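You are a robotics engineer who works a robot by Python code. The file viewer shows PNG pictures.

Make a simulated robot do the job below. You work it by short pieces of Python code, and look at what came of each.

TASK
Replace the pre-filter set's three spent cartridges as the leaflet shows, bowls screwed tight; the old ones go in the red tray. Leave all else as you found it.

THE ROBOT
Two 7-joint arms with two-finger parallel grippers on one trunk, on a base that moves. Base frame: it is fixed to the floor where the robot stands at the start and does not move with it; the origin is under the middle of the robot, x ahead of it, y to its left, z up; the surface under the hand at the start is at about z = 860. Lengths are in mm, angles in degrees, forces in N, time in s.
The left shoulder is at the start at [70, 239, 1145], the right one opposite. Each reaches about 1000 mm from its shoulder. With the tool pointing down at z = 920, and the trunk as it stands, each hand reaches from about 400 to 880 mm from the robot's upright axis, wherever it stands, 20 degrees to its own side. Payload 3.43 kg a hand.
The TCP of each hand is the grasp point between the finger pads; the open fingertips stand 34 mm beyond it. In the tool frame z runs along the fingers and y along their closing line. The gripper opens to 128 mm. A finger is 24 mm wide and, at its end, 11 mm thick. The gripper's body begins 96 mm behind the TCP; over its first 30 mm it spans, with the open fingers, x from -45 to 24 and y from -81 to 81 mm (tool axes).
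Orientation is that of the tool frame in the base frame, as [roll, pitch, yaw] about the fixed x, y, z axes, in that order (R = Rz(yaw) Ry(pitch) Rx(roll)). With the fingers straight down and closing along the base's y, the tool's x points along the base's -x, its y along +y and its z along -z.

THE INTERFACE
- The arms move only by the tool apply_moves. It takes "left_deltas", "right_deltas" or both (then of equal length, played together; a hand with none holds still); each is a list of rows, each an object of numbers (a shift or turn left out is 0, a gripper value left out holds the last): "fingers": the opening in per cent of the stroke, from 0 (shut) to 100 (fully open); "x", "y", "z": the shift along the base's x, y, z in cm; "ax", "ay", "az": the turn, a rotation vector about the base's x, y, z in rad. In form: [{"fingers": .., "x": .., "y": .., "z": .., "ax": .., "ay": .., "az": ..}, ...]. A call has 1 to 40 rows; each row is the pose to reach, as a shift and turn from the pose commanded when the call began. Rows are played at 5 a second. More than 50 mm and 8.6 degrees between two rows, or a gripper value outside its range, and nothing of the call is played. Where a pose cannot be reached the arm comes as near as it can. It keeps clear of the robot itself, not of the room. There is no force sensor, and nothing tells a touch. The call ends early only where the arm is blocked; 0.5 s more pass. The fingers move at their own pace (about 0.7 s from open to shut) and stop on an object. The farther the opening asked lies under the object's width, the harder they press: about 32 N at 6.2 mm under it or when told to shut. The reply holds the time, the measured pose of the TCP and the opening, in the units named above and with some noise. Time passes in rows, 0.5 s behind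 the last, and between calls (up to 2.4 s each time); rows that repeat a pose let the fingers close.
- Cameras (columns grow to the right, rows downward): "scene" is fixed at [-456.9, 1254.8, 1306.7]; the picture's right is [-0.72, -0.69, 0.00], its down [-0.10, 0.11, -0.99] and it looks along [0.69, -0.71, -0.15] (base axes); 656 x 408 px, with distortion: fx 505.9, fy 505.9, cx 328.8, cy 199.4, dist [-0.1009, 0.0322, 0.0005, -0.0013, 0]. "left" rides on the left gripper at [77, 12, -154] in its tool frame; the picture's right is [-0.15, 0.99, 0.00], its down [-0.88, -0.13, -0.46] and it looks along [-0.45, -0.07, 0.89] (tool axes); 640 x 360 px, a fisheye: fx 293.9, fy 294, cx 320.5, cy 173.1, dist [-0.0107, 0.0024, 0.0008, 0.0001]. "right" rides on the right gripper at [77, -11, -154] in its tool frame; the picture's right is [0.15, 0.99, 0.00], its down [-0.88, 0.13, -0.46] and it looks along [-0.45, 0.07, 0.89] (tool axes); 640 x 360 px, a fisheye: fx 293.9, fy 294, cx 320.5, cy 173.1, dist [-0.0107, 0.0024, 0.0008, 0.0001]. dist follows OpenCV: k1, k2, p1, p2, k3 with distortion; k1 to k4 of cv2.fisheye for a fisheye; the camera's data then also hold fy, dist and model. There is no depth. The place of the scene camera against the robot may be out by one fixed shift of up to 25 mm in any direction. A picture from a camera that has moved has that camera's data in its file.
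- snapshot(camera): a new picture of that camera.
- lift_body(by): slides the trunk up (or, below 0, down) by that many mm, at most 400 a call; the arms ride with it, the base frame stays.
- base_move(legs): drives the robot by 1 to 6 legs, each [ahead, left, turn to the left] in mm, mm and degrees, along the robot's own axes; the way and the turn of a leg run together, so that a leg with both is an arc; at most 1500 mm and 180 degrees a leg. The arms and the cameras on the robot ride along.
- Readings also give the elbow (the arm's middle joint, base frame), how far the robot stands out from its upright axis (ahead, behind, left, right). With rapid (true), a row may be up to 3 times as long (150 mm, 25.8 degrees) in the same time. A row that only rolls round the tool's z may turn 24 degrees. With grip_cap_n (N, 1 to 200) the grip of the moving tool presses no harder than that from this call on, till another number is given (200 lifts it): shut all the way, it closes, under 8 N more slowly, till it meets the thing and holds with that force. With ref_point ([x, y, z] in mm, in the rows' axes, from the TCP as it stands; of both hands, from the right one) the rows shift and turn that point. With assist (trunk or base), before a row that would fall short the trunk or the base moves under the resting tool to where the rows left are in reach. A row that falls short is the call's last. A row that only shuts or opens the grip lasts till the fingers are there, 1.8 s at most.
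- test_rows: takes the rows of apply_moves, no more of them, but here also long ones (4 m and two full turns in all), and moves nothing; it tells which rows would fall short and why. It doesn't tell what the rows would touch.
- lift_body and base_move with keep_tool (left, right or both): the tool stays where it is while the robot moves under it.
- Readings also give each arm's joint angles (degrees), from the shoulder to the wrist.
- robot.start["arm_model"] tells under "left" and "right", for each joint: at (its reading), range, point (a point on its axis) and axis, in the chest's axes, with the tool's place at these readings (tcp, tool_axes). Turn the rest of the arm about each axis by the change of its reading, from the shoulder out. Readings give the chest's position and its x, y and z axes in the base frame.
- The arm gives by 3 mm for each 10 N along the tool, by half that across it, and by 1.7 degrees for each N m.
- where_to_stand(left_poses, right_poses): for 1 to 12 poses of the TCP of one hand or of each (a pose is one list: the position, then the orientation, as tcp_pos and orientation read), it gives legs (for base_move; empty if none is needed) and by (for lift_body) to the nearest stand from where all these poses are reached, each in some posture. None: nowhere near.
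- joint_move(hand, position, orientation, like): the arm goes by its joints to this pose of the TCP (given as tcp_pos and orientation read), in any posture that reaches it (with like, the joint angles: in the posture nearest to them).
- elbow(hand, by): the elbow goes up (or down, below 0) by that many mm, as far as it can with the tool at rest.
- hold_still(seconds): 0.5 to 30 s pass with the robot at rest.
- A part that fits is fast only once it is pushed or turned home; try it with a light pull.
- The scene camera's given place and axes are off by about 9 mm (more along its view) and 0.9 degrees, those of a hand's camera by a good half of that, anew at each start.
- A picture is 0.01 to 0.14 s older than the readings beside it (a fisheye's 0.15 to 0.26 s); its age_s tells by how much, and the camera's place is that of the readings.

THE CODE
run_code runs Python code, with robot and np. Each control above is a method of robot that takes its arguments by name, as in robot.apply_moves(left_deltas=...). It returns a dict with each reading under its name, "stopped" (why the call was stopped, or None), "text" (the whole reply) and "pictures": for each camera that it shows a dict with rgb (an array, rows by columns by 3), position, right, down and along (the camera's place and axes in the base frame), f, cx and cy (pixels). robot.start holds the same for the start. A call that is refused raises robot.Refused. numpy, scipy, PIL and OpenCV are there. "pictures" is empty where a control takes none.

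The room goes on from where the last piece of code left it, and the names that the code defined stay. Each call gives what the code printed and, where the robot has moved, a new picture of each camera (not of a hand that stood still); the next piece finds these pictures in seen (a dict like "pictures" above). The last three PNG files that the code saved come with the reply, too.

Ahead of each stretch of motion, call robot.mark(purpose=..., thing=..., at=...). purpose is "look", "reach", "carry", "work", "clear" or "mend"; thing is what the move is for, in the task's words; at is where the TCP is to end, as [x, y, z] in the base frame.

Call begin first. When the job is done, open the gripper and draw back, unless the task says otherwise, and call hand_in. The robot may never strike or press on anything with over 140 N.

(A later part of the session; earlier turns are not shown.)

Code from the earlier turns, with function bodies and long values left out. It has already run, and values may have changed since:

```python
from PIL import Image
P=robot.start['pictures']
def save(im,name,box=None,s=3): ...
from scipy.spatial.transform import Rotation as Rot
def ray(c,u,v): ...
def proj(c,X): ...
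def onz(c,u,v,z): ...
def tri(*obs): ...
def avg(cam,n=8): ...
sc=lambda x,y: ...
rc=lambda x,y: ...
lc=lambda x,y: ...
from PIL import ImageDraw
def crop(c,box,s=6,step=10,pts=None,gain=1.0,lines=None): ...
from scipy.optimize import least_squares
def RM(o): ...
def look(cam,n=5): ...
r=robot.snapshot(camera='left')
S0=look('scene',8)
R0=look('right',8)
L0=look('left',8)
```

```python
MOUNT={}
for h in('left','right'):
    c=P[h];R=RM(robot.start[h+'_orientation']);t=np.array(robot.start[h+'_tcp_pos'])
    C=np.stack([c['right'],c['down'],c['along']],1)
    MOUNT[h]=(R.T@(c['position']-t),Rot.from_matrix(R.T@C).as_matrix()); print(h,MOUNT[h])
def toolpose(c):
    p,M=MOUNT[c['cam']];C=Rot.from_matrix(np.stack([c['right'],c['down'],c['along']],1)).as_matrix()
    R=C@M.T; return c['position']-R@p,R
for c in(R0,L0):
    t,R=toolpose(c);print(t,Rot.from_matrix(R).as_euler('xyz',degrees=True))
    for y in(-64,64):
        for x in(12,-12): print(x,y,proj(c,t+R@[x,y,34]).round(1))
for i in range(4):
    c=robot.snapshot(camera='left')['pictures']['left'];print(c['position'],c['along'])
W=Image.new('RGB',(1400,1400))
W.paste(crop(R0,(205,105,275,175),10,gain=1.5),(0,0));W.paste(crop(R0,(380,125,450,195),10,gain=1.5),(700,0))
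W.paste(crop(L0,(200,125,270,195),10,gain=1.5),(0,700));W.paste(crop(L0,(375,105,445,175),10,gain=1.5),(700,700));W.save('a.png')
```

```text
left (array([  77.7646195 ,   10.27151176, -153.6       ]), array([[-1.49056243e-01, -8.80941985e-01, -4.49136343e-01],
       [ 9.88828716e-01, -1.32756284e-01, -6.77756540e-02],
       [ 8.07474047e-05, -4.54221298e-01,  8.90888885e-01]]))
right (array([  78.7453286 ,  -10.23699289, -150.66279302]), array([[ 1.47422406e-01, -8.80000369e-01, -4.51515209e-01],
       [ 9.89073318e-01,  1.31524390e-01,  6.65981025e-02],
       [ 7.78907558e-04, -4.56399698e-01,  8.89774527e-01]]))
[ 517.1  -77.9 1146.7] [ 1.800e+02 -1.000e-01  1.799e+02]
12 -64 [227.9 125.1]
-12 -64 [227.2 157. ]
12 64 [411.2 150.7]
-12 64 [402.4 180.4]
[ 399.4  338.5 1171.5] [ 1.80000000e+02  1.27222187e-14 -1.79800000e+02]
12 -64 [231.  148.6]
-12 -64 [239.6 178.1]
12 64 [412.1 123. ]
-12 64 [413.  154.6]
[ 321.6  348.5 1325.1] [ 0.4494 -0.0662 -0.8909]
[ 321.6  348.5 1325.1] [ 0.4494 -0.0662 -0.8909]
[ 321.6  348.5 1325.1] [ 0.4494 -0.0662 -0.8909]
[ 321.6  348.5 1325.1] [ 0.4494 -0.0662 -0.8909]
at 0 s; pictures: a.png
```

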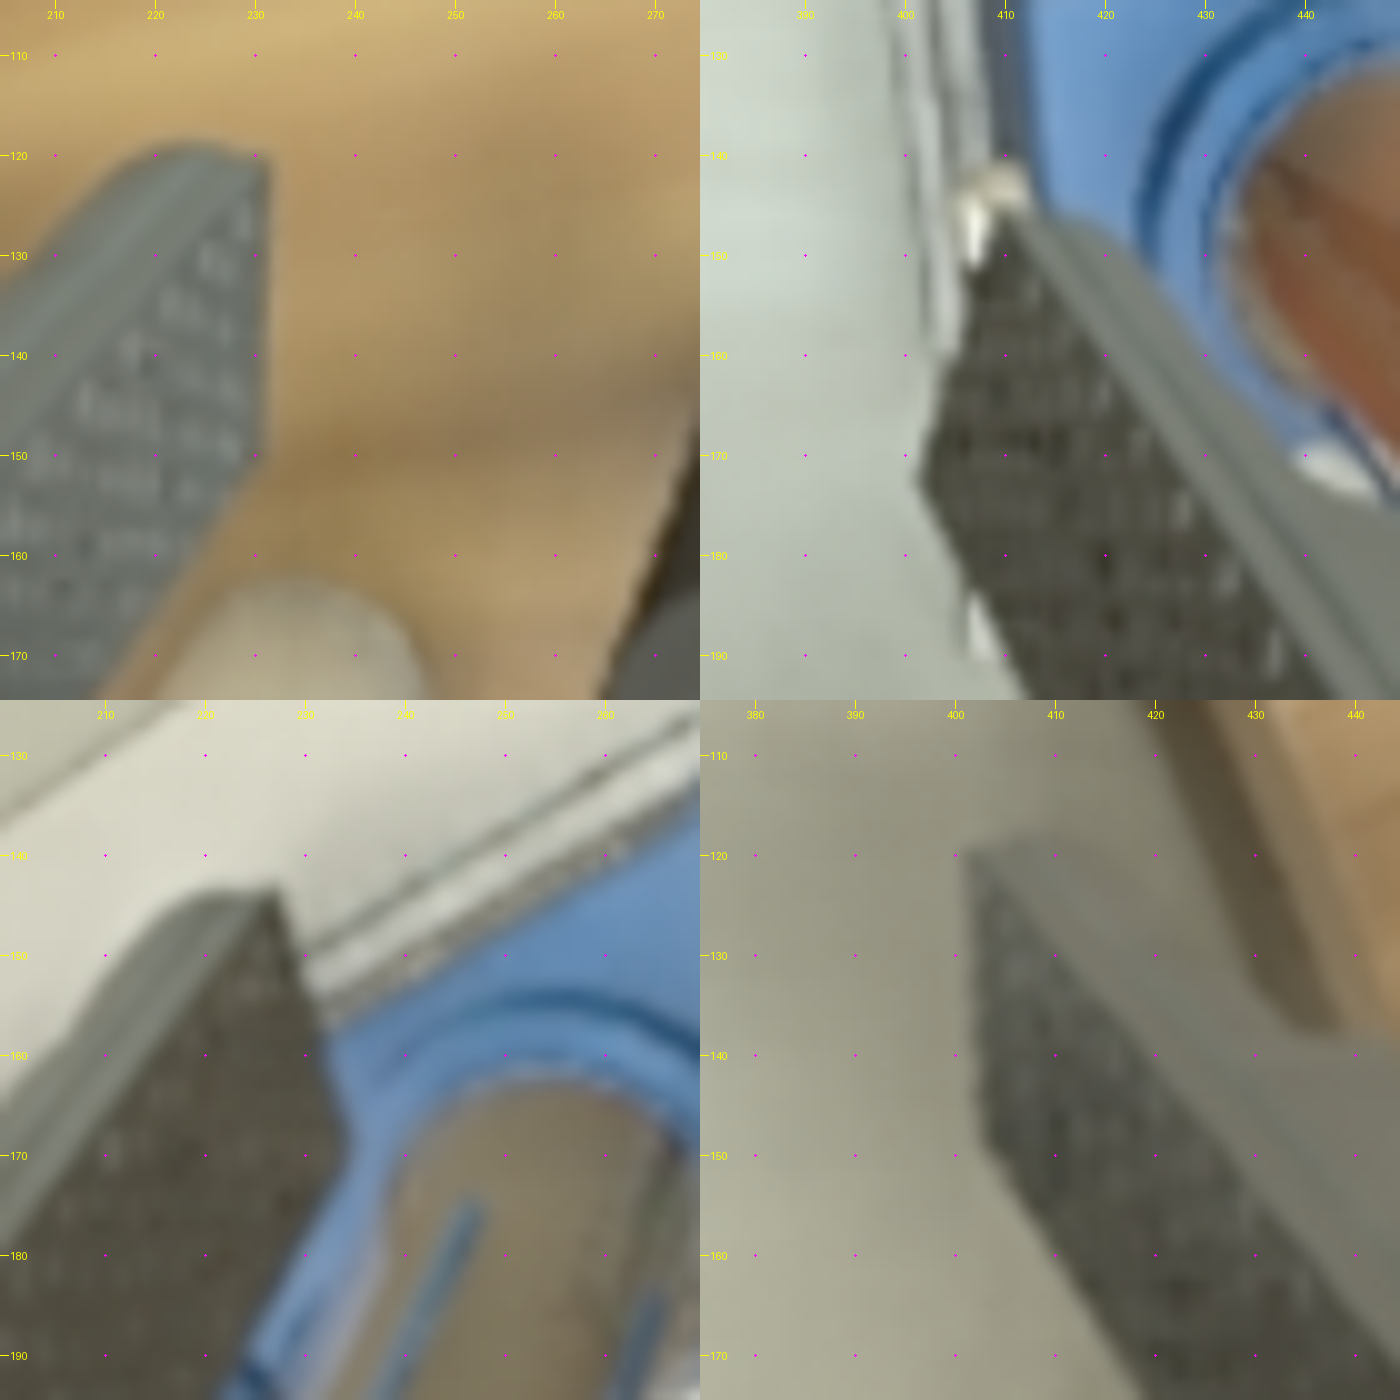

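```python
NOM={'left':(np.array([77.,12,-154]),MOUNT['left'][1]),'right':(np.array([77.,-11,-154]),MOUNT['right'][1])}
for c,h in((R0,'right'),(L0,'left')):
    c['tcp']=np.array(robot.start[h+'_tcp_pos']);c['R']=RM(robot.start[h+'_orientation']);c['gap']=128.
SC0={k:np.array(S0[k]) for k in('position','right','down','along')}
CAL={'left':np.zeros(6),'right':np.zeros(6),'scene':np.zeros(6)}
def cal(c,C=None):
    C=C or CAL; d=C[c['cam']]; o=dict(c); dR=Rot.from_rotvec(np.radians(d[3:])).as_matrix()
    if c['cam']=='scene':
        M=Rot.from_matrix(np.stack([SC0['right'],SC0['down'],SC0['along']],1)).as_matrix()@dR; o['position']=SC0['position']+d[:3]
    else:
        p,M0=NOM[c['cam']]; M=c['R']@M0@dR; o['position']=c['tcp']+c['R']@(p+d[:3])
    o['right'],o['down'],o['along']=M.T; return o
V={'S0':S0,'R0':R0,'L0':L0}
OBS=[]  # (point name, view, u, v, sigma)
def ob(n,*a,s=0.6):
    for v,u,w in a: OBS.append((n,v,u,w,s))
ob('cap1',('S0',308,228.5),('R0',595.3,151.5),('L0',309.3,183))
ob('cap2',('S0',322.3,221.4),('R0',547.7,165.8),('L0',239,217.5))
ob('cap3',('S0',334.8,215.3),('R0',482.3,184))
ob('plFR',('S0',371.3,268.4),('R0',393,80.8),('L0',168.5,159.3))
ob('plFL',('S0',335.5,301.5),('R0',552.5,60.5),('L0',314,65))
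ob('blFL',('S0',316.3,280.5),('R0',566,96.5),('L0',326,105.5),s=1)
ob('blBL',('S0',287,276.5),('L0',352.5,151),s=1)
ob('blFR',('S0',353.3,253),('R0',412.5,123.5),s=1)
ob('bdFL',('S0',391.7,260.5),('R0',321.5,67.5),('L0',128.5,167),s=1)
ob('bdFR',('S0',420,232.5),('R0',91.7,145.3),('L0',56,234.5),s=1)
ob('black',('S0',367.7,221.3),('R0',281,178),('L0',114.5,248),s=.8)
ob('white',('S0',369,216),('R0',216.2,209),('L0',103,269.5),s=.8)
ob('lfBL',('R0',552.5,182.5),('L0',397,187.3))
ob('lfTL',('S0',189.3,196.3),('R0',598.5,311),s=3)
ob('trayFR',('S0',398,219.5),('R0',100.5,196.5),s=1.5)
ob('rackfoot',('S0',274.7,308),('R0',608.5,202),s=2)
KN=[]  # known points: (view, tool view, tool coords, u, v, sigma)
for v,L in(('R0',[(231.7,120.3),(230.8,150.7),(408.7,145),(401.2,172.5)]),('L0',[(227.2,143),(234.7,169.5),(401,119.5),(402.6,149)])):
    for (x,y),(u,w) in zip([(12,-64),(-12,-64),(12,64),(-12,64)],L): KN.append((v,v,(x,y,34),u,w,.7))
KN+=[('S0','L0',(0,69.5,34),304.8,198.8,.7),('S0','L0',(0,-69.5,34),342.8,193.2,.7),('S0','R0',(0,69.5,34),372.5,189.3,.7),('S0','R0',(0,-69.5,34),397.8,185.2,.7)]
PT={}
def BA(verbose=True,extra=None):
    global CAL
    names=sorted({o[0] for o in OBS})
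    for n in names:
        if n not in PT: PT[n]=tri(*[(cal(V[v]),u,w) for m,v,u,w,s in OBS if m==n])[0]
    x0=np.concatenate([CAL['left'],CAL['right'],CAL['scene'],[0,0]]+[PT[n] for n in names])
    def f(x,det=False):
        C={'left':x[:6],'right':x[6:12],'scene':x[12:18]};pt=dict(zip(names,x[20:].reshape(-1,3)))
        cv={k:cal(v,C) for k,v in V.items()};r=[];D=[]
        for n,v,u,w,s in OBS:
            e=proj(cv[v],pt[n])-[u,w]; r+=list(e/s); D.append((n,v,e.round(1)))
        for v,tv,p,u,w,s in KN:
            p=np.array(p,float); p=p+[0,np.sign(p[1])*x[19],x[18]]
            e=proj(cv[v],V[tv]['tcp']+V[tv]['R']@p)-[u,w]; r+=list(e/s); D.append((tv+str(p.round()),v,e.round(1)))
        r+=list(x[:6]/[3,3,4,.5,.5,.5])+list(x[6:12]/[3,3,4,.5,.5,.5])+list(x[12:18]/[18,18,18,.8,.8,.8])+[x[18]/2,x[19]/1]
        if extra: r+=list(extra(pt))
        return D if det else np.array(r)
    s=least_squares(f,x0,loss='soft_l1',f_scale=2);x=s.x
    CAL={'left':x[:6],'right':x[6:12],'scene':x[12:18]};PT.update(zip(names,x[20:].reshape(-1,3)))
    if verbose:
        print({k:v.round(2) for k,v in CAL.items()},x[18:20].round(2),s.cost)
        for n in names: print(n,PT[n].round(1))
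        print([d for d in f(x,True) if np.abs(d[2]).max()>1.2])
BA()
```

```text
{'left': array([ 0.6 ,  4.29, -8.03, -0.16,  0.  , -0.58]), 'right': array([ 1.07,  0.3 , -3.97,  0.01, -0.01,  0.1 ]), 'scene': array([-12.91,   6.04,   0.05,   0.31,   1.02,   0.75])} [2.82 0.68] 97.00805304758427
bdFL [489.6 -79.3 864.1]
bdFR [ 664.9 -525.4  864.4]
blBL [504.4 377.9 911.8]
blFL [426.7 346.3 910.2]
blFR [539.8  60.8 909.9]
black [ 618.2 -113.   977.6]
cap1 [ 484.   317.4 1035.7]
cap2 [ 522.6  219.6 1035.9]
cap3 [ 561.8  121.2 1036.6]
lfBL [611.3 458.9 861.7]
lfTL [ 753.1  511.8 1124.2]
plFL [369.9 335.1 861.6]
plFR [490.4  31.  862.6]
rackfoot [ 547.7  393.8 1049.1]
trayFR [ 747.6 -478.6  917.2]
white [ 682.  -201.3  977.5]
[('rackfoot', 'S0', array([ -4.1, -82.9])), ('rackfoot', 'R0', array([-2.1, -3.4]))]
at 0 s; pictures: none, as the robot has not moved
```

```python
OBS[:]=[o for o in OBS if o[0]!='rackfoot'];PT.pop('rackfoot')
BA()
s0,r0,l0=cal(S0),cal(R0),cal(L0)
e_u=PT['plFR']-PT['plFL'];e_u[2]=0;e_u/=np.linalg.norm(e_u);e_n=np.array([-e_u[1],e_u[0],0]);print(e_u,e_n,np.degrees(np.arctan2(e_n[1],e_n[0])))
O=PT['cap2'].copy();O[2]=0
def T(p): p=np.asarray(p)-O; return np.array([p@e_u,p@e_n,p[2]]).round(1)
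for n in PT: print(n,T(PT[n]))
print('shelf',tri((s0,230.5,147),(l0,577,332)), T(tri((s0,230.5,147),(l0,577,332))[0]))
for nm,a in dict(tabFL=(l0,365,0),tabF=(r0,400,38),tabF2=(r0,300,63),tabL=(r0,589,31),tabR=(r0,88,139),plBL=(l0,369,163),lfBR=(r0,377,229),yel=(r0,241.5,227),blk=(r0,289,146),trayA=(r0,113,184),trayB=(r0,150,172),trayS=(s0,384.5,239.5),yelS=(s0,345.5,241.3),wall=(s0,150,283)).items():
    p=onz(*a,861 if nm[:3] in('tab','plB','lfB','wal') else 864);print(nm,p.round(),T(p))
print('yel top',onz(s0,345,213,977.5))
print('tray rim',[T(onz(s0,u,v,917)) for u,v in((398,219.5),(385.5,228),(351,226.5),(351,217))])
# diameters
d=lambda c,p:np.linalg.norm(c['position']-p)
print('cap dia',39.5/293.9*d(l0,PT['cap1']),'bowl',45/293.9*d(l0,PT['cap1']+[0,0,6]),'black',33.5/293.9*d(r0,PT['black']),'hole',12/293.9*d(r0,PT['black']))
```

```text
{'left': array([ 0.68,  4.33, -8.21, -0.16, -0.  , -0.58]), 'right': array([ 1.09, -0.01, -4.15,  0.02,  0.07,  0.12]), 'scene': array([-9.34,  3.58, -0.89,  0.32,  1.06,  0.69])} [2.89 0.75] 14.343929630999872
bdFL [489.4 -79.  864.7]
bdFR [ 664.  -523.6  865.5]
blBL [504.  377.8 912.3]
blFL [426.4 346.3 911. ]
blFR [539.5  61.  910.4]
black [ 617.9 -112.8  977.9]
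cap1 [ 483.7  317.5 1036.2]
cap2 [ 522.3  219.7 1036.3]
cap3 [ 561.7  121.4 1036.9]
lfBL [610.7 458.7 862.8]
lfTL [ 752.4  511.  1124.6]
plFL [369.7 335.1 862.5]
plFR [490.2  31.2 863.2]
trayFR [ 746.5 -477.1  918. ]
white [ 681.6 -201.   977.9]
[]
[ 0.36859423 -0.92959039  0.        ] [0.92959039 0.36859423 0.        ] 21.628945737396975
bdFL [ 265.5 -140.7  864.7]
bdFR [ 743.2 -142.3  865.5]
blBL [-153.7   41.3  912.3]
blFL [-153.1  -42.5  911. ]
blFR [153.9 -42.5 910.4]
black [344.3 -33.7 977.9]
cap1 [-1.0510e+02  1.0000e-01  1.0362e+03]
cap2 [   0.     0.  1036.3]
cap3 [1.0590e+02 3.0000e-01 1.0369e+03]
lfBL [-189.6  170.3  862.8]
lfTL [-186.   321.3 1124.6]
plFL [-163.6  -99.4  862.5]
plFR [163.4 -99.4 863.2]
trayFR [730.4 -48.4 918. ]
white [449.8  -7.  977.9]
shelf (array([ 525. ,  531.7, 1262.7]), [0.9, 0.9]) [-289.   117.5 1262.7]
tabFL [274. 428. 861.] [-285.3 -154.1  861. ]
tabF [422.  30. 861.] [ 139.8 -163.4  861. ]
tabF2 [ 486. -112.  861.] [ 295.  -156.1  861. ]
tabL [271. 429. 861.] [-287.1 -156.1  861. ]
tabR [ 654. -536.  861.] [ 751.5 -156.1  861. ]
plBL [553. 408. 861.] [-163.7   98.2  861. ]
lfBR [768.  70. 861.] [229.4 172.9 861. ]
yel [ 800. -190.  864.] [483.1 106.8 864. ]
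blk [ 620. -113.  864.] [345.6 -31.5 864. ]
trayA [ 750. -482.  864.] [736.1 -47.4 864. ]
trayB [ 706. -377.  864.] [622.8 -49.2 864. ]
trayS [ 702. -326.  864.] [573.3 -33.6 864. ]
yelS [ 800. -202.  864.] [494.2 102.4 864. ]
wall [882. 578. 861.] [-200.8  466.1  861. ]
yel top [ 795.58683826 -194.99059771  977.5       ]
tray rim [array([735.4, -49. , 917. ]), array([542.6, -45.3, 917. ]), array([529.2,  91.4, 917. ]), array([731. , 159.4, 917. ])]
cap dia 45.79975493918114 bowl 51.37691492418747 black 42.56664894566871 hole 15.247754846209688
at 0 s; pictures: none, as the robot has not moved
```

```python
YAW0=np.degrees(np.arctan2(e_n[1],e_n[0]))
def B(u,n,z): return O+u*e_u+n*e_n+np.array([0,0,z])
def onplane(c,u,v,axis,val):
    o,d=ray(c,u,v);a=e_n if axis=='n' else e_u; t=(val-(o-O)@a)/(d@a); return T(o+t*d)
print('white shelf right end',onplane(s0,361,137,'n',117.5),'top of panel',onplane(s0,230.5,98,'n',117.5),'back',onplane(s0,148,146,'u',-289))
print('upper shelf',[onplane(s0,391,55,'u',uu) for uu in(600,760)],onplane(s0,300,64,'n',420),onplane(s0,50,52,'n',420))
print('rack top corner',T(tri((s0,283.5,253),(l0,483,45))[0]),tri((s0,283.5,253),(l0,483,45))[1],'foot',T(tri((s0,274.7,307),(l0,459,45))[0]),'counter corner',onplane(s0,376,309,'u',-295))
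R00=RM([180,0,180])
def Rof(psi,tilt=None):
    R=Rot.from_euler('z',psi,degrees=True).as_matrix()@R00
    return R if tilt is None else Rot.from_rotvec(np.radians(tilt)).as_matrix()@R
# commanded state: x,y,z,psi,tiltx,tilty,gap
CMD={'left':np.array([399.4,338.5,1171.5,0.2,0,0,128.]),'right':np.array([517.1,-77.9,1146.7,-0.1,0,0,128.])}
def RS(s): return Rof(s[3],[s[4],s[5],0])
def W_(h,p=None,psi=None,gap=None,tilt=None,prev=None):
    s=(CMD[h] if prev is None else prev).copy()
    if p is not None: s[:3]=p
    if psi is not None: s[3]=psi
    if tilt is not None: s[4:6]=tilt[:2]
    if gap is not None: s[6]=gap
    return s
def plan(h,wps,v=32,w=8.0,blend=25,acc=14,start=None,wroll=20):
    # wps: list of dicts(p,psi,gap,tilt,v); rounded corners, eased speed
    S=[CMD[h].copy() if start is None else start.copy()];vs=[]
    for d in wps:
        d=dict(d);vs.append(d.pop('v',v));S.append(W_(h,prev=S[-1],**d))
    S=np.array(S);dense=[S[0]];vv=[vs[0]]
    L=[max(np.linalg.norm(b[:3]-a[:3]),1e-6) for a,b in zip(S[:-1],S[1:])]
    fr=lambda i:min(blend/L[i],0.45)
    for i in range(len(S)-1):
        a,b=S[i],S[i+1];t0=fr(i) if i>0 else 0;t1=1-fr(i) if i<len(S)-2 else 1
        for t in np.linspace(t0,t1,200)[1:]: dense.append(a+(b-a)*t);vv.append(vs[i])
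        if i<len(S)-2:
            p0=a+(b-a)*t1;p2=b+(S[i+2]-b)*fr(i+1)
            for t in np.linspace(0,1,60)[1:]: dense.append((1-t)**2*p0+2*t*(1-t)*b+t*t*p2);vv.append(vs[i]*(1-t)+vs[i+1]*t)
    D=np.array(dense);vv=np.array(vv)[1:];dd=np.diff(D,axis=0)
    dl=np.linalg.norm(dd[:,:3],axis=1);da=np.linalg.norm(dd[:,3:6],axis=1)
    ds=np.maximum(np.maximum(dl,da*v/w),1e-6)
    lim=np.minimum(np.where(dl>1e-9,vv*ds/np.maximum(dl,1e-9),1e9),np.where(da>1e-9,w*ds/np.maximum(da,1e-9),1e9));lim=np.minimum(lim,max(v,vv.max()))
    sp=np.concatenate([[0],lim]);sp[-1]=0
    for i in range(1,len(sp)): sp[i]=min(sp[i],np.sqrt(sp[i-1]**2+2*acc*ds[i-1]))
    for i in range(len(sp)-2,-1,-1): sp[i]=min(sp[i],np.sqrt(sp[i+1]**2+2*acc*ds[i]))
    tt=np.concatenate([[0],np.cumsum(2*ds/np.maximum(sp[:-1]+sp[1:],1e-6))]);n=max(1,int(np.ceil(tt[-1])))
    ts=np.arange(1,n+1)*tt[-1]/n
    return np.stack([np.interp(ts,tt,D[:,k]) for k in range(7)],1)
def rows(h,S,base=None):
    b=CMD[h] if base is None else base;out=[];Rb=RS(b)
    for s in S:
        d=(s[:3]-b[:3])/10;rv=Rot.from_matrix(RS(s)@Rb.T).as_rotvec()
        out.append(dict(x=float(d[0]),y=float(d[1]),z=float(d[2]),ax=float(rv[0]),ay=float(rv[1]),az=float(rv[2]),fingers=float(np.clip(s[6]/1.28,0,100))))
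    return out
LAST={};LOG=[]
def err(h,r=None):
    r=r or LAST;p=np.array(r[h+'_tcp_pos']);e=Rot.from_matrix(RM(r[h+'_orientation'])@RS(CMD[h]).T).as_rotvec()
    return p-CMD[h][:3],np.degrees(e)
def report(h):
    r=LAST;e,a=err(h)
    print(h,'t',r['t'],'pos',r[h+'_tcp_pos'],'T',T(r[h+'_tcp_pos']),'psi',round(CMD[h][3],1),'err',e.round(1),a.round(2),'gap',r[h+'_finger_gap'],'j',r[h+'_joint angles'],'elb',r[h+'_elbow'],'stop',r['stopped'])
def play(left=None,right=None,quiet=False,**kw):
    global LAST
    SS={h:np.array(S) for h,S in(('left',left),('right',right)) if S is not None};n=max(len(S) for S in SS.values())
    for h in SS: SS[h]=np.concatenate([SS[h],np.repeat(SS[h][-1:],n-len(SS[h]),0)])
    for i in range(0,n,40):
        r=robot.apply_moves(**{h+'_deltas':rows(h,S[i:i+40]) for h,S in SS.items()},**kw);LAST=r
        for h,S in SS.items(): CMD[h]=S[i:i+40][-1].copy()
        LOG.append(({h:CMD[h].copy() for h in CMD},{k:v for k,v in r.items() if k!='pictures'}))
        if r['stopped']:
            print(r['text']);raise RuntimeError('stopped: '+str(r['stopped']))
    if not quiet:
        for h in SS: report(h)
    return r
def test(h,S):
    S=np.array(S)
    if len(S)>40: S=S[np.linspace(0,len(S)-1,40).round().astype(int)]
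    print(robot.test_rows(**{h+'_deltas':rows(h,S)})['text'])
BW={1:B(-105.4,0,0),2:B(0,0,0),3:B(105.6,0,0)}
Z=lambda p,z:np.array([p[0],p[1],z])
S=plan('left',[dict(p=Z(BW[1],1095),psi=-200,gap=84)]);print(len(S));test('left',S)
S2=[W_('left',Z(BW[1],1095),a) for a in(-60,-130,-200)]+[W_('left',Z(BW[1],1025),a) for a in np.arange(-200,150,15)]
test('left',S2)
```

```text
white shelf right end [ 744.1  117.5 1263.6] top of panel [-281.9  117.5 1377.7] back [-289.   366.3 1264.4]
upper shelf [array([ 600. ,  -49.4, 1579.9]), array([ 760. ,   -9. , 1602.6])] [ 794.6  420.  1591.3] [-526.8  420.  1478.5]
rack top corner [-355.8  -51.9 1032.4] [1.2, 1.2] foot [-376.3  -35.6  913.5] counter corner [-295.  -245.   906.4]
28
left hand would fall short: row 25, 26, 27, 28 (row 25: joint 2, 7 at its end (1 is at the shoulder); short by 1.0 mm and 35.0 degrees; another posture of the arm reaches the last pose; with assist the robot looks for a place from which the rows are in reach)
left hand would fall short: row 3, 4, 5, 6, 27 (row 3: joint 2, 7 at its end (1 is at the shoulder); short by 2.0 mm and 20.0 degrees; another posture of the arm reaches the last pose; with assist the robot looks for a place from which the rows are in reach)
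at 0 s; pictures: scene
```

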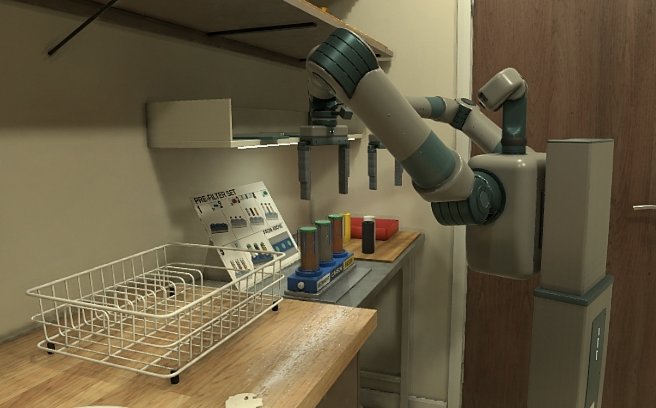

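```python
for k in(1,2,3):
    for a0 in (-150,-165):
        S=list(plan('left',[dict(p=Z(BW[k],1095),psi=a0)])[1::2])+[W_('left',Z(BW[k],1025),a) for a in np.arange(a0,165,15)]
        print(k,a0,len(S));test('left',S)
for k in(1,2,3):
    S=list(plan('right',[dict(p=Z(BW[k],1095),psi=20)])[1::2]);n=len(S);S+=[W_('right',Z(BW[k],1025),a) for a in np.arange(80,-300,-20)]
    print('R',k,n,len(S));test('right',S)
```

```text
1 -150 32
left hand would fall short: row 32 (row 32: joint 2, 7 at its end (1 is at the shoulder); short by 1.0 mm and 16.0 degrees; another posture of the arm reaches the last pose; with assist the robot looks for a place from which the rows are in reach)
1 -165 33
left hand would fall short: row 33 (row 33: joint 2, 7 at its end (1 is at the shoulder); short by 2.0 mm and 16.0 degrees; another posture of the arm reaches the last pose; with assist the robot looks for a place from which the rows are in reach)
2 -150 32
left hand would fall short: row 30, 31, 32 (row 30: joint 2, 7 at its end (1 is at the shoulder); short by 1.0 mm and 4.0 degrees; another posture of the arm reaches the last pose; with assist the robot looks for a place from which the rows are in reach)
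2 -165 33
left hand would fall short: row 31, 32, 33 (row 31: joint 2, 7 at its end (1 is at the shoulder); short by 1.0 mm and 3.0 degrees; another posture of the arm reaches the last pose; with assist the robot looks for a place from which the rows are in reach)
3 -150 32
left hand would fall short: row 10, 11, 12, 13, 14, 15, 16, 17, 18, 19, 20, 21, 22, 23, 24, 25, 26, 27, 28, 29, 30, 31, 32 (row 10: joint 1, 2 at its end (1 is at the shoulder); short by 12.0 mm and 6.0 degrees; another posture of the arm reaches the last pose; with assist the robot looks for a place from which the rows are in reach)
3 -165 33
left hand would fall short: row 11, 12, 13, 14, 15, 16, 17, 18, 19, 20, 21, 22, 23, 24, 25, 26, 27, 28, 29, 30, 31, 32, 33 (row 11: joint 1, 2 at its end (1 is at the shoulder); short by 21.0 mm and 13.0 degrees; another posture of the arm reaches the last pose; with assist the robot looks for a place from which the rows are in reach)
R 1 7 26
right hand would fall short: row 7, 8, 9, 10, 11, 12, 13, 14, 15, 16, 17, 18, 19, 20, 21, 22, 23, 24, 25, 26 (row 7: joint 2 at its end (1 is at the shoulder); short by 22.0 mm and 1.0 degrees; no clear posture reaches the last pose from here; it does with the base 0.0 mm ahead and 100.0 to the left; it does with the tool turned by [12.0, 9.0, 0.0] degrees about the base axes; with assist the robot looks for a place from which the rows are in reach)
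R 2 6 25
right hand would fall short: row 21, 22, 23, 24, 25 (row 21: joint 7 at its end (1 is at the shoulder); short by 0.0 mm and 79.0 degrees; another posture of the arm reaches the last pose; with assist the robot looks for a place from which the rows are in reach)
R 3 4 23
right hand would fall short: row 5, 19, 20, 21, 22, 23 (row 5: joint 7 at its end (1 is at the shoulder); short by 3.0 mm and 3.0 degrees; another posture of the arm reaches the last pose; with assist the robot looks for a place from which the rows are in reach)
at 0 s; pictures: scene
```

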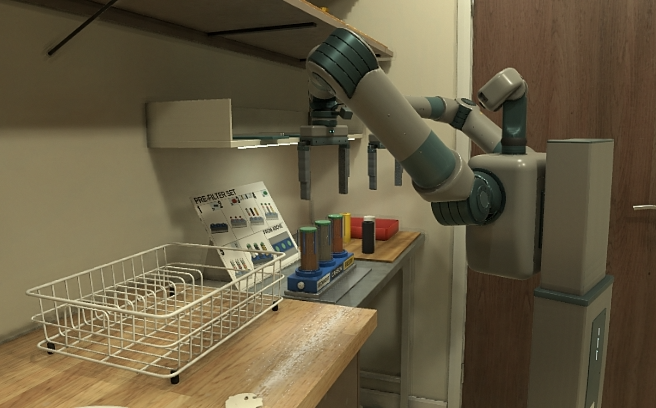

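```python
AM=robot.start['arm_model']
def fk(h,q):
    m=AM[h];R=np.eye(3);t=np.zeros(3);pts=[];axs=[]
    for i in range(7):
        a=np.array(m['axis'][i]);p=np.array(m['point'][i]);pts.append(R@p+t);axs.append(R@a)
        Ri=Rot.from_rotvec(a/np.linalg.norm(a)*np.radians(q[i]-m['at'][i])).as_matrix()
        t=R@(p-Ri@p)+t;R=R@Ri
    return R@np.array(m['tcp'])+t,R@np.array(m['tool_axes']).T,np.array(pts),np.array(axs)
def ik(h,p,R,q0,it=60,nullg=0.3):
    q=np.array(q0,float);rg=np.array(AM[h]['range']);mid=rg.mean(1);hw=(rg[:,1]-rg[:,0])/2
    for _ in range(it):
        t,Rt,pts,ax=fk(h,q);e=np.concatenate([(p-t)/300,Rot.from_matrix(R@Rt.T).as_rotvec()])
        J=np.concatenate([np.cross(ax,t-pts).T/300,ax.T]);Jp=J.T@np.linalg.inv(J@J.T+1e-4*np.eye(6))
        g=-((q-mid)/hw)**5;g[6]=0
        dq=Jp@e+(np.eye(7)-Jp@J)@g*nullg;dq*=min(1,0.3/np.abs(dq).max());q+=np.degrees(dq);q[:6]=np.clip(q[:6],rg[:6,0],rg[:6,1])
    t,Rt,pts,ax=fk(h,q);return q,np.linalg.norm(p-t),np.minimum(q-rg[:,0],rg[:,1]-q)[:6].min(),pts[3]
def stance(x,y,hd,zc,tasks):
    Rc=Rot.from_euler('z',hd,degrees=True).as_matrix();c=np.array([x,y,zc])
    for h,L in tasks.items():
        q=AM[h]['at'];out=[]
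        for nm,p in L:
            q,e,m,el=ik(h,Rc.T@(p-c),Rc.T@Rof(YAW0),q,it=40);out.append(f"{nm}:{m:.0f}"+(f"!{e:.0f}" if e>2 else ''))
        print('  ',h,' '.join(out),q.round())
tasks={'left':[('b1',B(-105,0,1025)),('b1h',B(-105,0,1170)),('b2',B(0,0,1025)),('b2h',B(0,0,1170)),('b3',B(105,0,1025)),('b3h',B(105,0,1170)),('pk',B(-222,-100,965))],
'right':[('c3',B(105,0,1010)),('c2',B(0,0,1010)),('c1',B(-105,0,1010)),('c1h',B(-105,0,1140)),('blk',B(344,-34,960)),('yel',B(487,105,960)),('tray',B(640,30,980))]}
for hd in(0,12,21.6):
    for zc in(1145,1300,1440):
        print(hd,zc);stance(4,2,hd,zc,tasks)
```

```text
0 1145
   left b1:17 b1h:15 b2:6 b2h:5 b3:0!37 b3h:0!44 pk:1 [-12. 113.  10. 143. 102. -70.  77.]
   right c3:23 c2:10 c1:0!43 c1h:0!65 blk:31 yel:25 tray:23 [  99.   30. -100.   46.  -81.   92. -186.]
0 1300
   left b1:13 b1h:17 b2:2 b2h:6 b3:0!61 b3h:0!37 pk:3 [-44. 118.   8. 141.  71. -50.  93.]
   right c3:23 c2:10 c1:0!45 c1h:0!42 blk:36 yel:34 tray:33 [  84.   30.  -94.   45.  -89.   82. -186.]
0 1440
   left b1:0!34 b1h:13 b2:0!92 b2h:2 b3:0!164 b3h:0!59 pk:0!65 [-66. 131.   9. 130.  41. -35. 120.]
   right c3:22 c2:9 c1:0!67 c1h:0!46 blk:42 yel:0!15 tray:0!619 [ 111.  -23.  -98.    2. -106.   94. -613.]
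12 1145
   left b1:4 b1h:3 b2:0!46 b2h:0!53 b3:0!138 b3h:0!147 pk:9 [-37. 128.  33. 135. 105. -62.  74.]
   right c3:32 c2:25 c1:11 c1h:9 blk:29 yel:26 tray:23 [ 101.   52. -100.   64.  -83.   92. -178.]
12 1300
   left b1:1 b1h:4 b2:0!71 b2h:0!46 b3:0!171 b3h:0!139 pk:8 [-58. 135.  24. 134.  78. -45.  90.]
   right c3:36 c2:25 c1:11 c1h:11 blk:35 yel:35 tray:34 [  83.   52.  -92.   63.  -90.   81. -178.]
12 1440
   left b1:0!102 b1h:1 b2:0!173 b2h:0!69 b3:0!257 b3h:0!168 pk:0!107 [-66. 143.  21. 125.  55. -36. 108.]
   right c3:37 c2:24 c1:10 c1h:11 blk:42 yel:44 tray:44 [  69.   45.  -87.   51.  -94.   71. -183.]
21.6 1145
   left b1:0!41 b1h:0!49 b2:0!126 b2h:0!134 b3:0!222 b3h:0!229 pk:9 [-48. 138.  45. 129. 107. -61.  70.]
   right c3:31 c2:32 c1:23 c1h:21 blk:26 yel:24 tray:20 [ 102.   68.  -97.   73.  -87.   95. -175.]
21.6 1300
   left b1:0!66 b1h:0!42 b2:0!158 b2h:0!126 b3:0!255 b3h:0!223 pk:1 [-65. 144.  36. 127.  84. -47.  83.]
   right c3:35 c2:36 c1:23 c1h:23 blk:31 yel:35 tray:33 [  79.   67.  -88.   72.  -92.   82. -175.]
21.6 1440
   left b1:0!169 b1h:0!64 b2:0!246 b2h:0!156 b3:0!333 b3h:0!253 pk:0!141 [-66. 147.  29. 120.  65. -38.  97.]
   right c3:39 c2:36 c1:22 c1h:23 blk:41 yel:45 tray:46 [  63.   61.  -83.   62.  -94.   69. -179.]
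at 0 s; pictures: none, as the robot has not moved
```

```python
def rows(h,S,base=None):
    b=CMD[h] if base is None else base;out=[];Rb=RS(b);prev=np.zeros(3)
    for s in S:
        d=(s[:3]-b[:3])/10;rv=Rot.from_matrix(RS(s)@Rb.T).as_rotvec();a=np.linalg.norm(rv)
        want=np.radians([s[4]-b[4],s[5]-b[5],s[3]-b[3]])
        if a>1e-6: rv=min([rv*(1+k*2*np.pi/a) for k in(-1,0,1)],key=lambda x:np.linalg.norm(x-want))
        out.append(dict(x=float(d[0]),y=float(d[1]),z=float(d[2]),ax=float(rv[0]),ay=float(rv[1]),az=float(rv[2]),fingers=float(np.clip(s[6]/1.28,0,100))))
    return out
def resync(h,r=None):
    r=r or LAST;R=RM(r[h+'_orientation']);M=R@R00.T;psi=np.degrees(np.arctan2(M[1,0],M[0,0]))
    psi+=360*np.round((CMD[h][3]-psi)/360);t=np.degrees(Rot.from_matrix(R@Rof(psi).T).as_rotvec())
    CMD[h]=np.array([*r[h+'_tcp_pos'],psi,t[0],t[1],CMD[h][6]])
robot.mark(purpose='reach',thing='bowl of the resin stage',at=[510,112,1147])
LAST=robot.base_move(legs=[[0,0,21.6]]);print(LAST['text'])
resync('left');resync('right');print(CMD)
```

```text
t: 1.4
left_tcp_pos: [243.5, 462.2, 1170.1]
left_orientation: [-179.8, -0.1, -158.1]
left_finger_gap: 127.9
left_joint angles: [-8.4, 129.8, 31.7, 123.1, 133.2, -83.1, 45.0]
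left_elbow: [-81.0, 569.3, 1424.7]
right_tcp_pos: [507.1, 120.8, 1146.2]
right_orientation: [-179.7, -0.1, -158.1]
right_finger_gap: 128.1
right_joint angles: [122.3, 26.2, -95.3, 103.9, -59.9, 92.3, -103.1]
right_elbow: [530.0, -219.9, 1353.4]
trunk travel left (down, up): [-625.0, 315.0]
robot x, y, heading: [-1.2, -0.5, 22.0]
stands out: [563.0, 299.0, 648.0, 463.0]
chest position: [2.9, 4.1, 1145.4]
chest axes: [[0.9276, 0.3736, -0.0028], [-0.3736, 0.9276, -0.0022], [0.0018, 0.0031, 1.0]]
{'left': array([ 2.43500000e+02,  4.62200000e+02,  1.17010000e+03,  2.19000000e+01,
       -2.22865944e-01,  1.81859936e-02,  1.28000000e+02]), 'right': array([ 5.07100000e+02,  1.20800000e+02,  1.14620000e+03,  2.19000000e+01,
       -3.15649499e-01, -1.91128930e-02,  1.28000000e+02])}
at 1 s; pictures: scene, right, left
```

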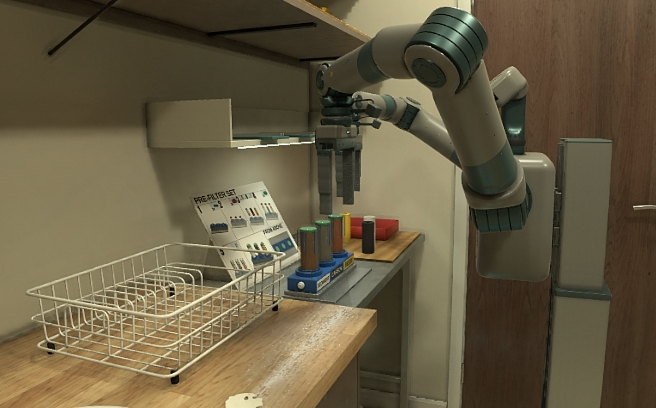

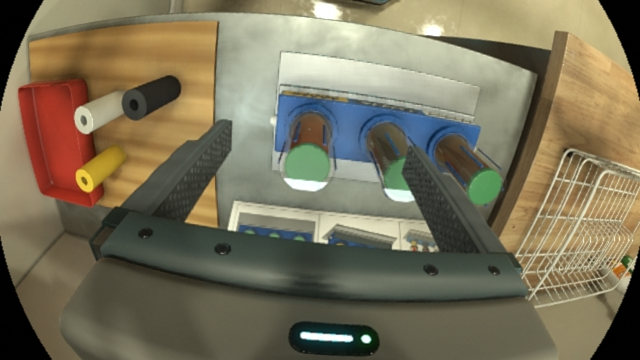

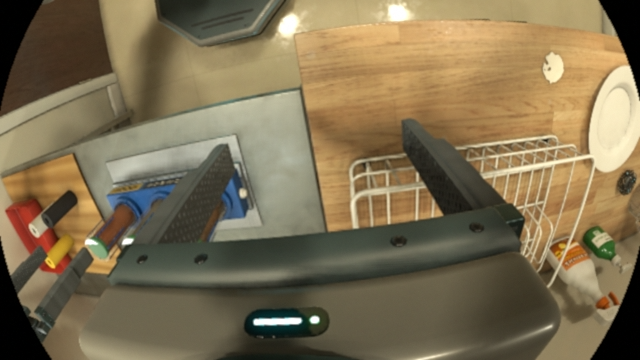

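```python
np.set_printoptions(suppress=True,precision=2,linewidth=160)
def look(cam,n=4,name=None):
    L=[robot.snapshot(camera=cam)['pictures'][cam] for _ in range(n)]
    c=dict(L[-1]); c['rgb']=np.mean([l['rgb'].astype(float) for l in L],0); c['cam']=cam
    if cam!='scene':
        c['tcp_r']=np.array(LAST[cam+'_tcp_pos']);c['R_r']=RM(LAST[cam+'_orientation']);c['gap']=LAST[cam+'_finger_gap']
        c['tcp'],c['R']=toolpose(c);c['cmd']=CMD[cam].copy()
        print(cam,'campose-vs-reading',(c['tcp']-c['tcp_r']).round(1),np.degrees(Rot.from_matrix(c['R']@c['R_r'].T).as_rotvec()).round(2))
    if name: V[name]=c
    return c
R1=look('right',6,'R1');L1=look('left',4,'L1');r1=cal(R1)
pp=[proj(r1,p) for p in PT.values()]
crop(R1,(260,35,520,250),5,pts=pp).save('a.png');crop(R1,(10,10,260,230),5,pts=pp).save('b.png')
```

```text
right campose-vs-reading [0.2 0.6 2.6] [ 0.05  0.15 -0.07]
left campose-vs-reading [-0.5  1.8  0.9] [-0.   -0.25  0.27]
at 1 s; pictures: a.png, b.png
```

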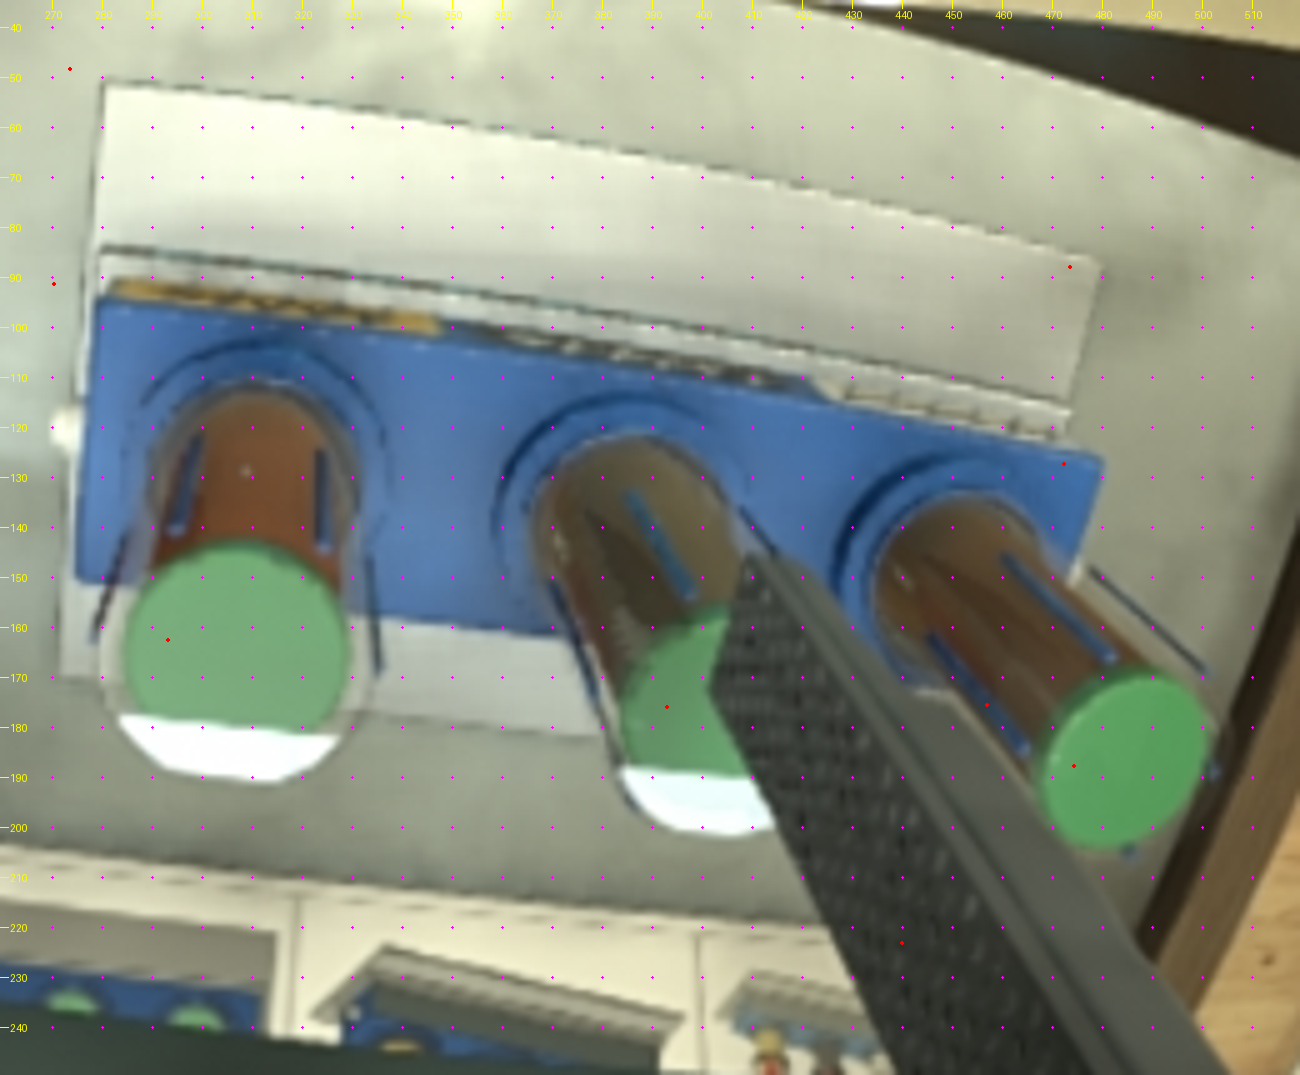

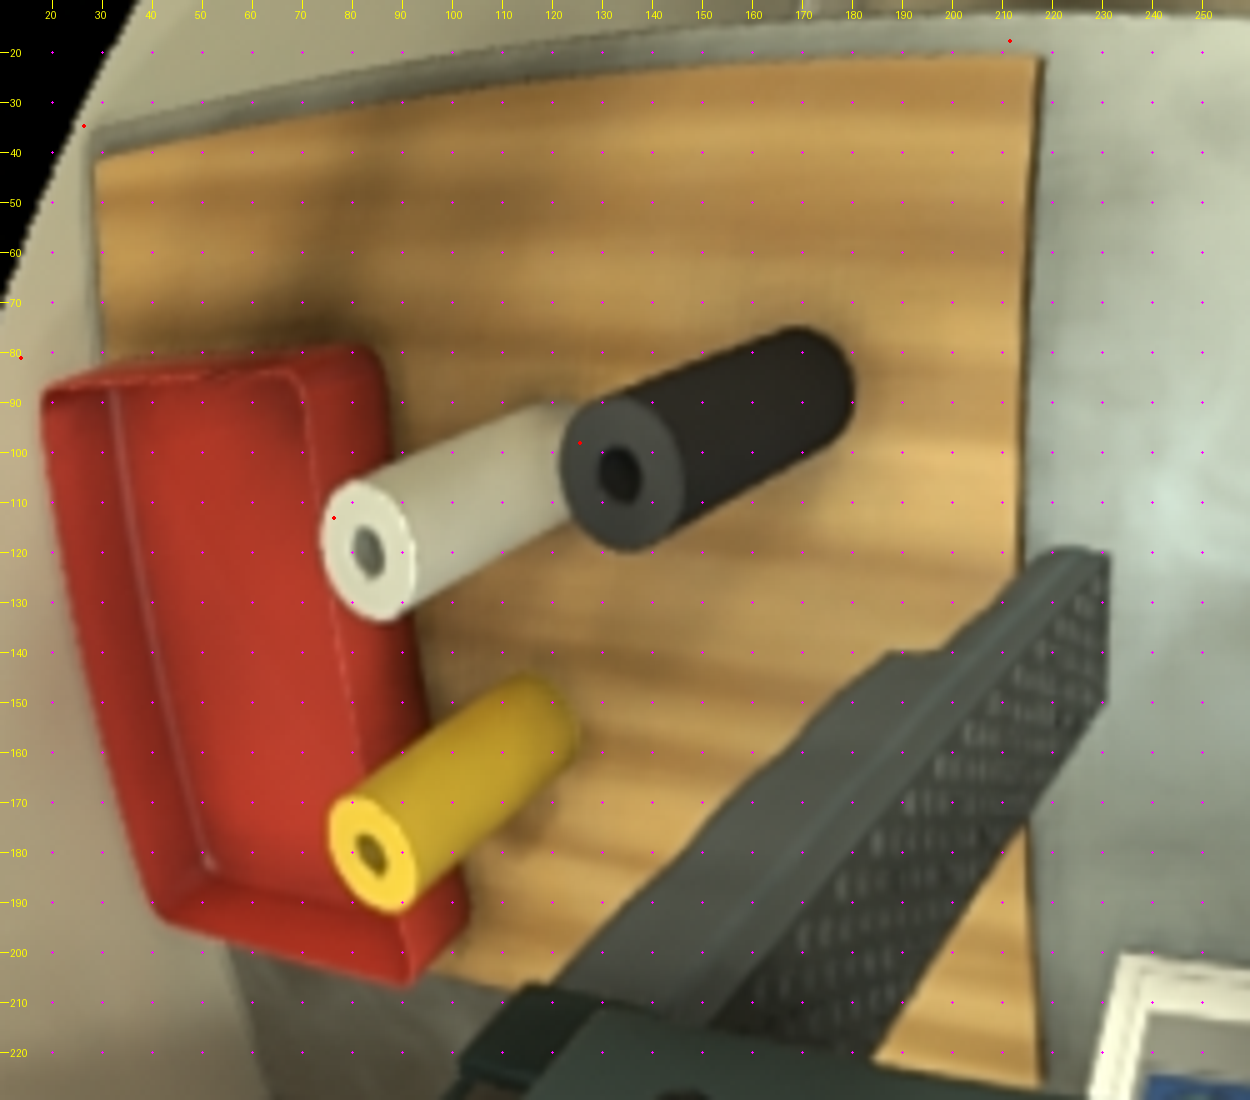

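```python
def toolpose(c):
    p,M=NOM[c['cam']];C=Rot.from_matrix(np.stack([c['right'],c['down'],c['along']],1)).as_matrix()
    R=C@M.T; return c['position']-R@p,R
for c in(R1,L1):
    t,R=toolpose(c);c['tcp']=(t+c['tcp_r'])/2;c['R']=Rot.from_matrix([R,c['R_r']]).mean().as_matrix()
for c in(R0,L0):
    t,R=toolpose(c);c['tcp']=(t+c['tcp'])/2;c['old']=True
S1=look('scene',6,'S1')
crop(S1,(300,120,390,230),10,gain=1.5).save('a.png')
crop(L1,(0,70,340,290),4,step=20).save('b.png')
```

```text
at 1 s; pictures: a.png, b.png
```

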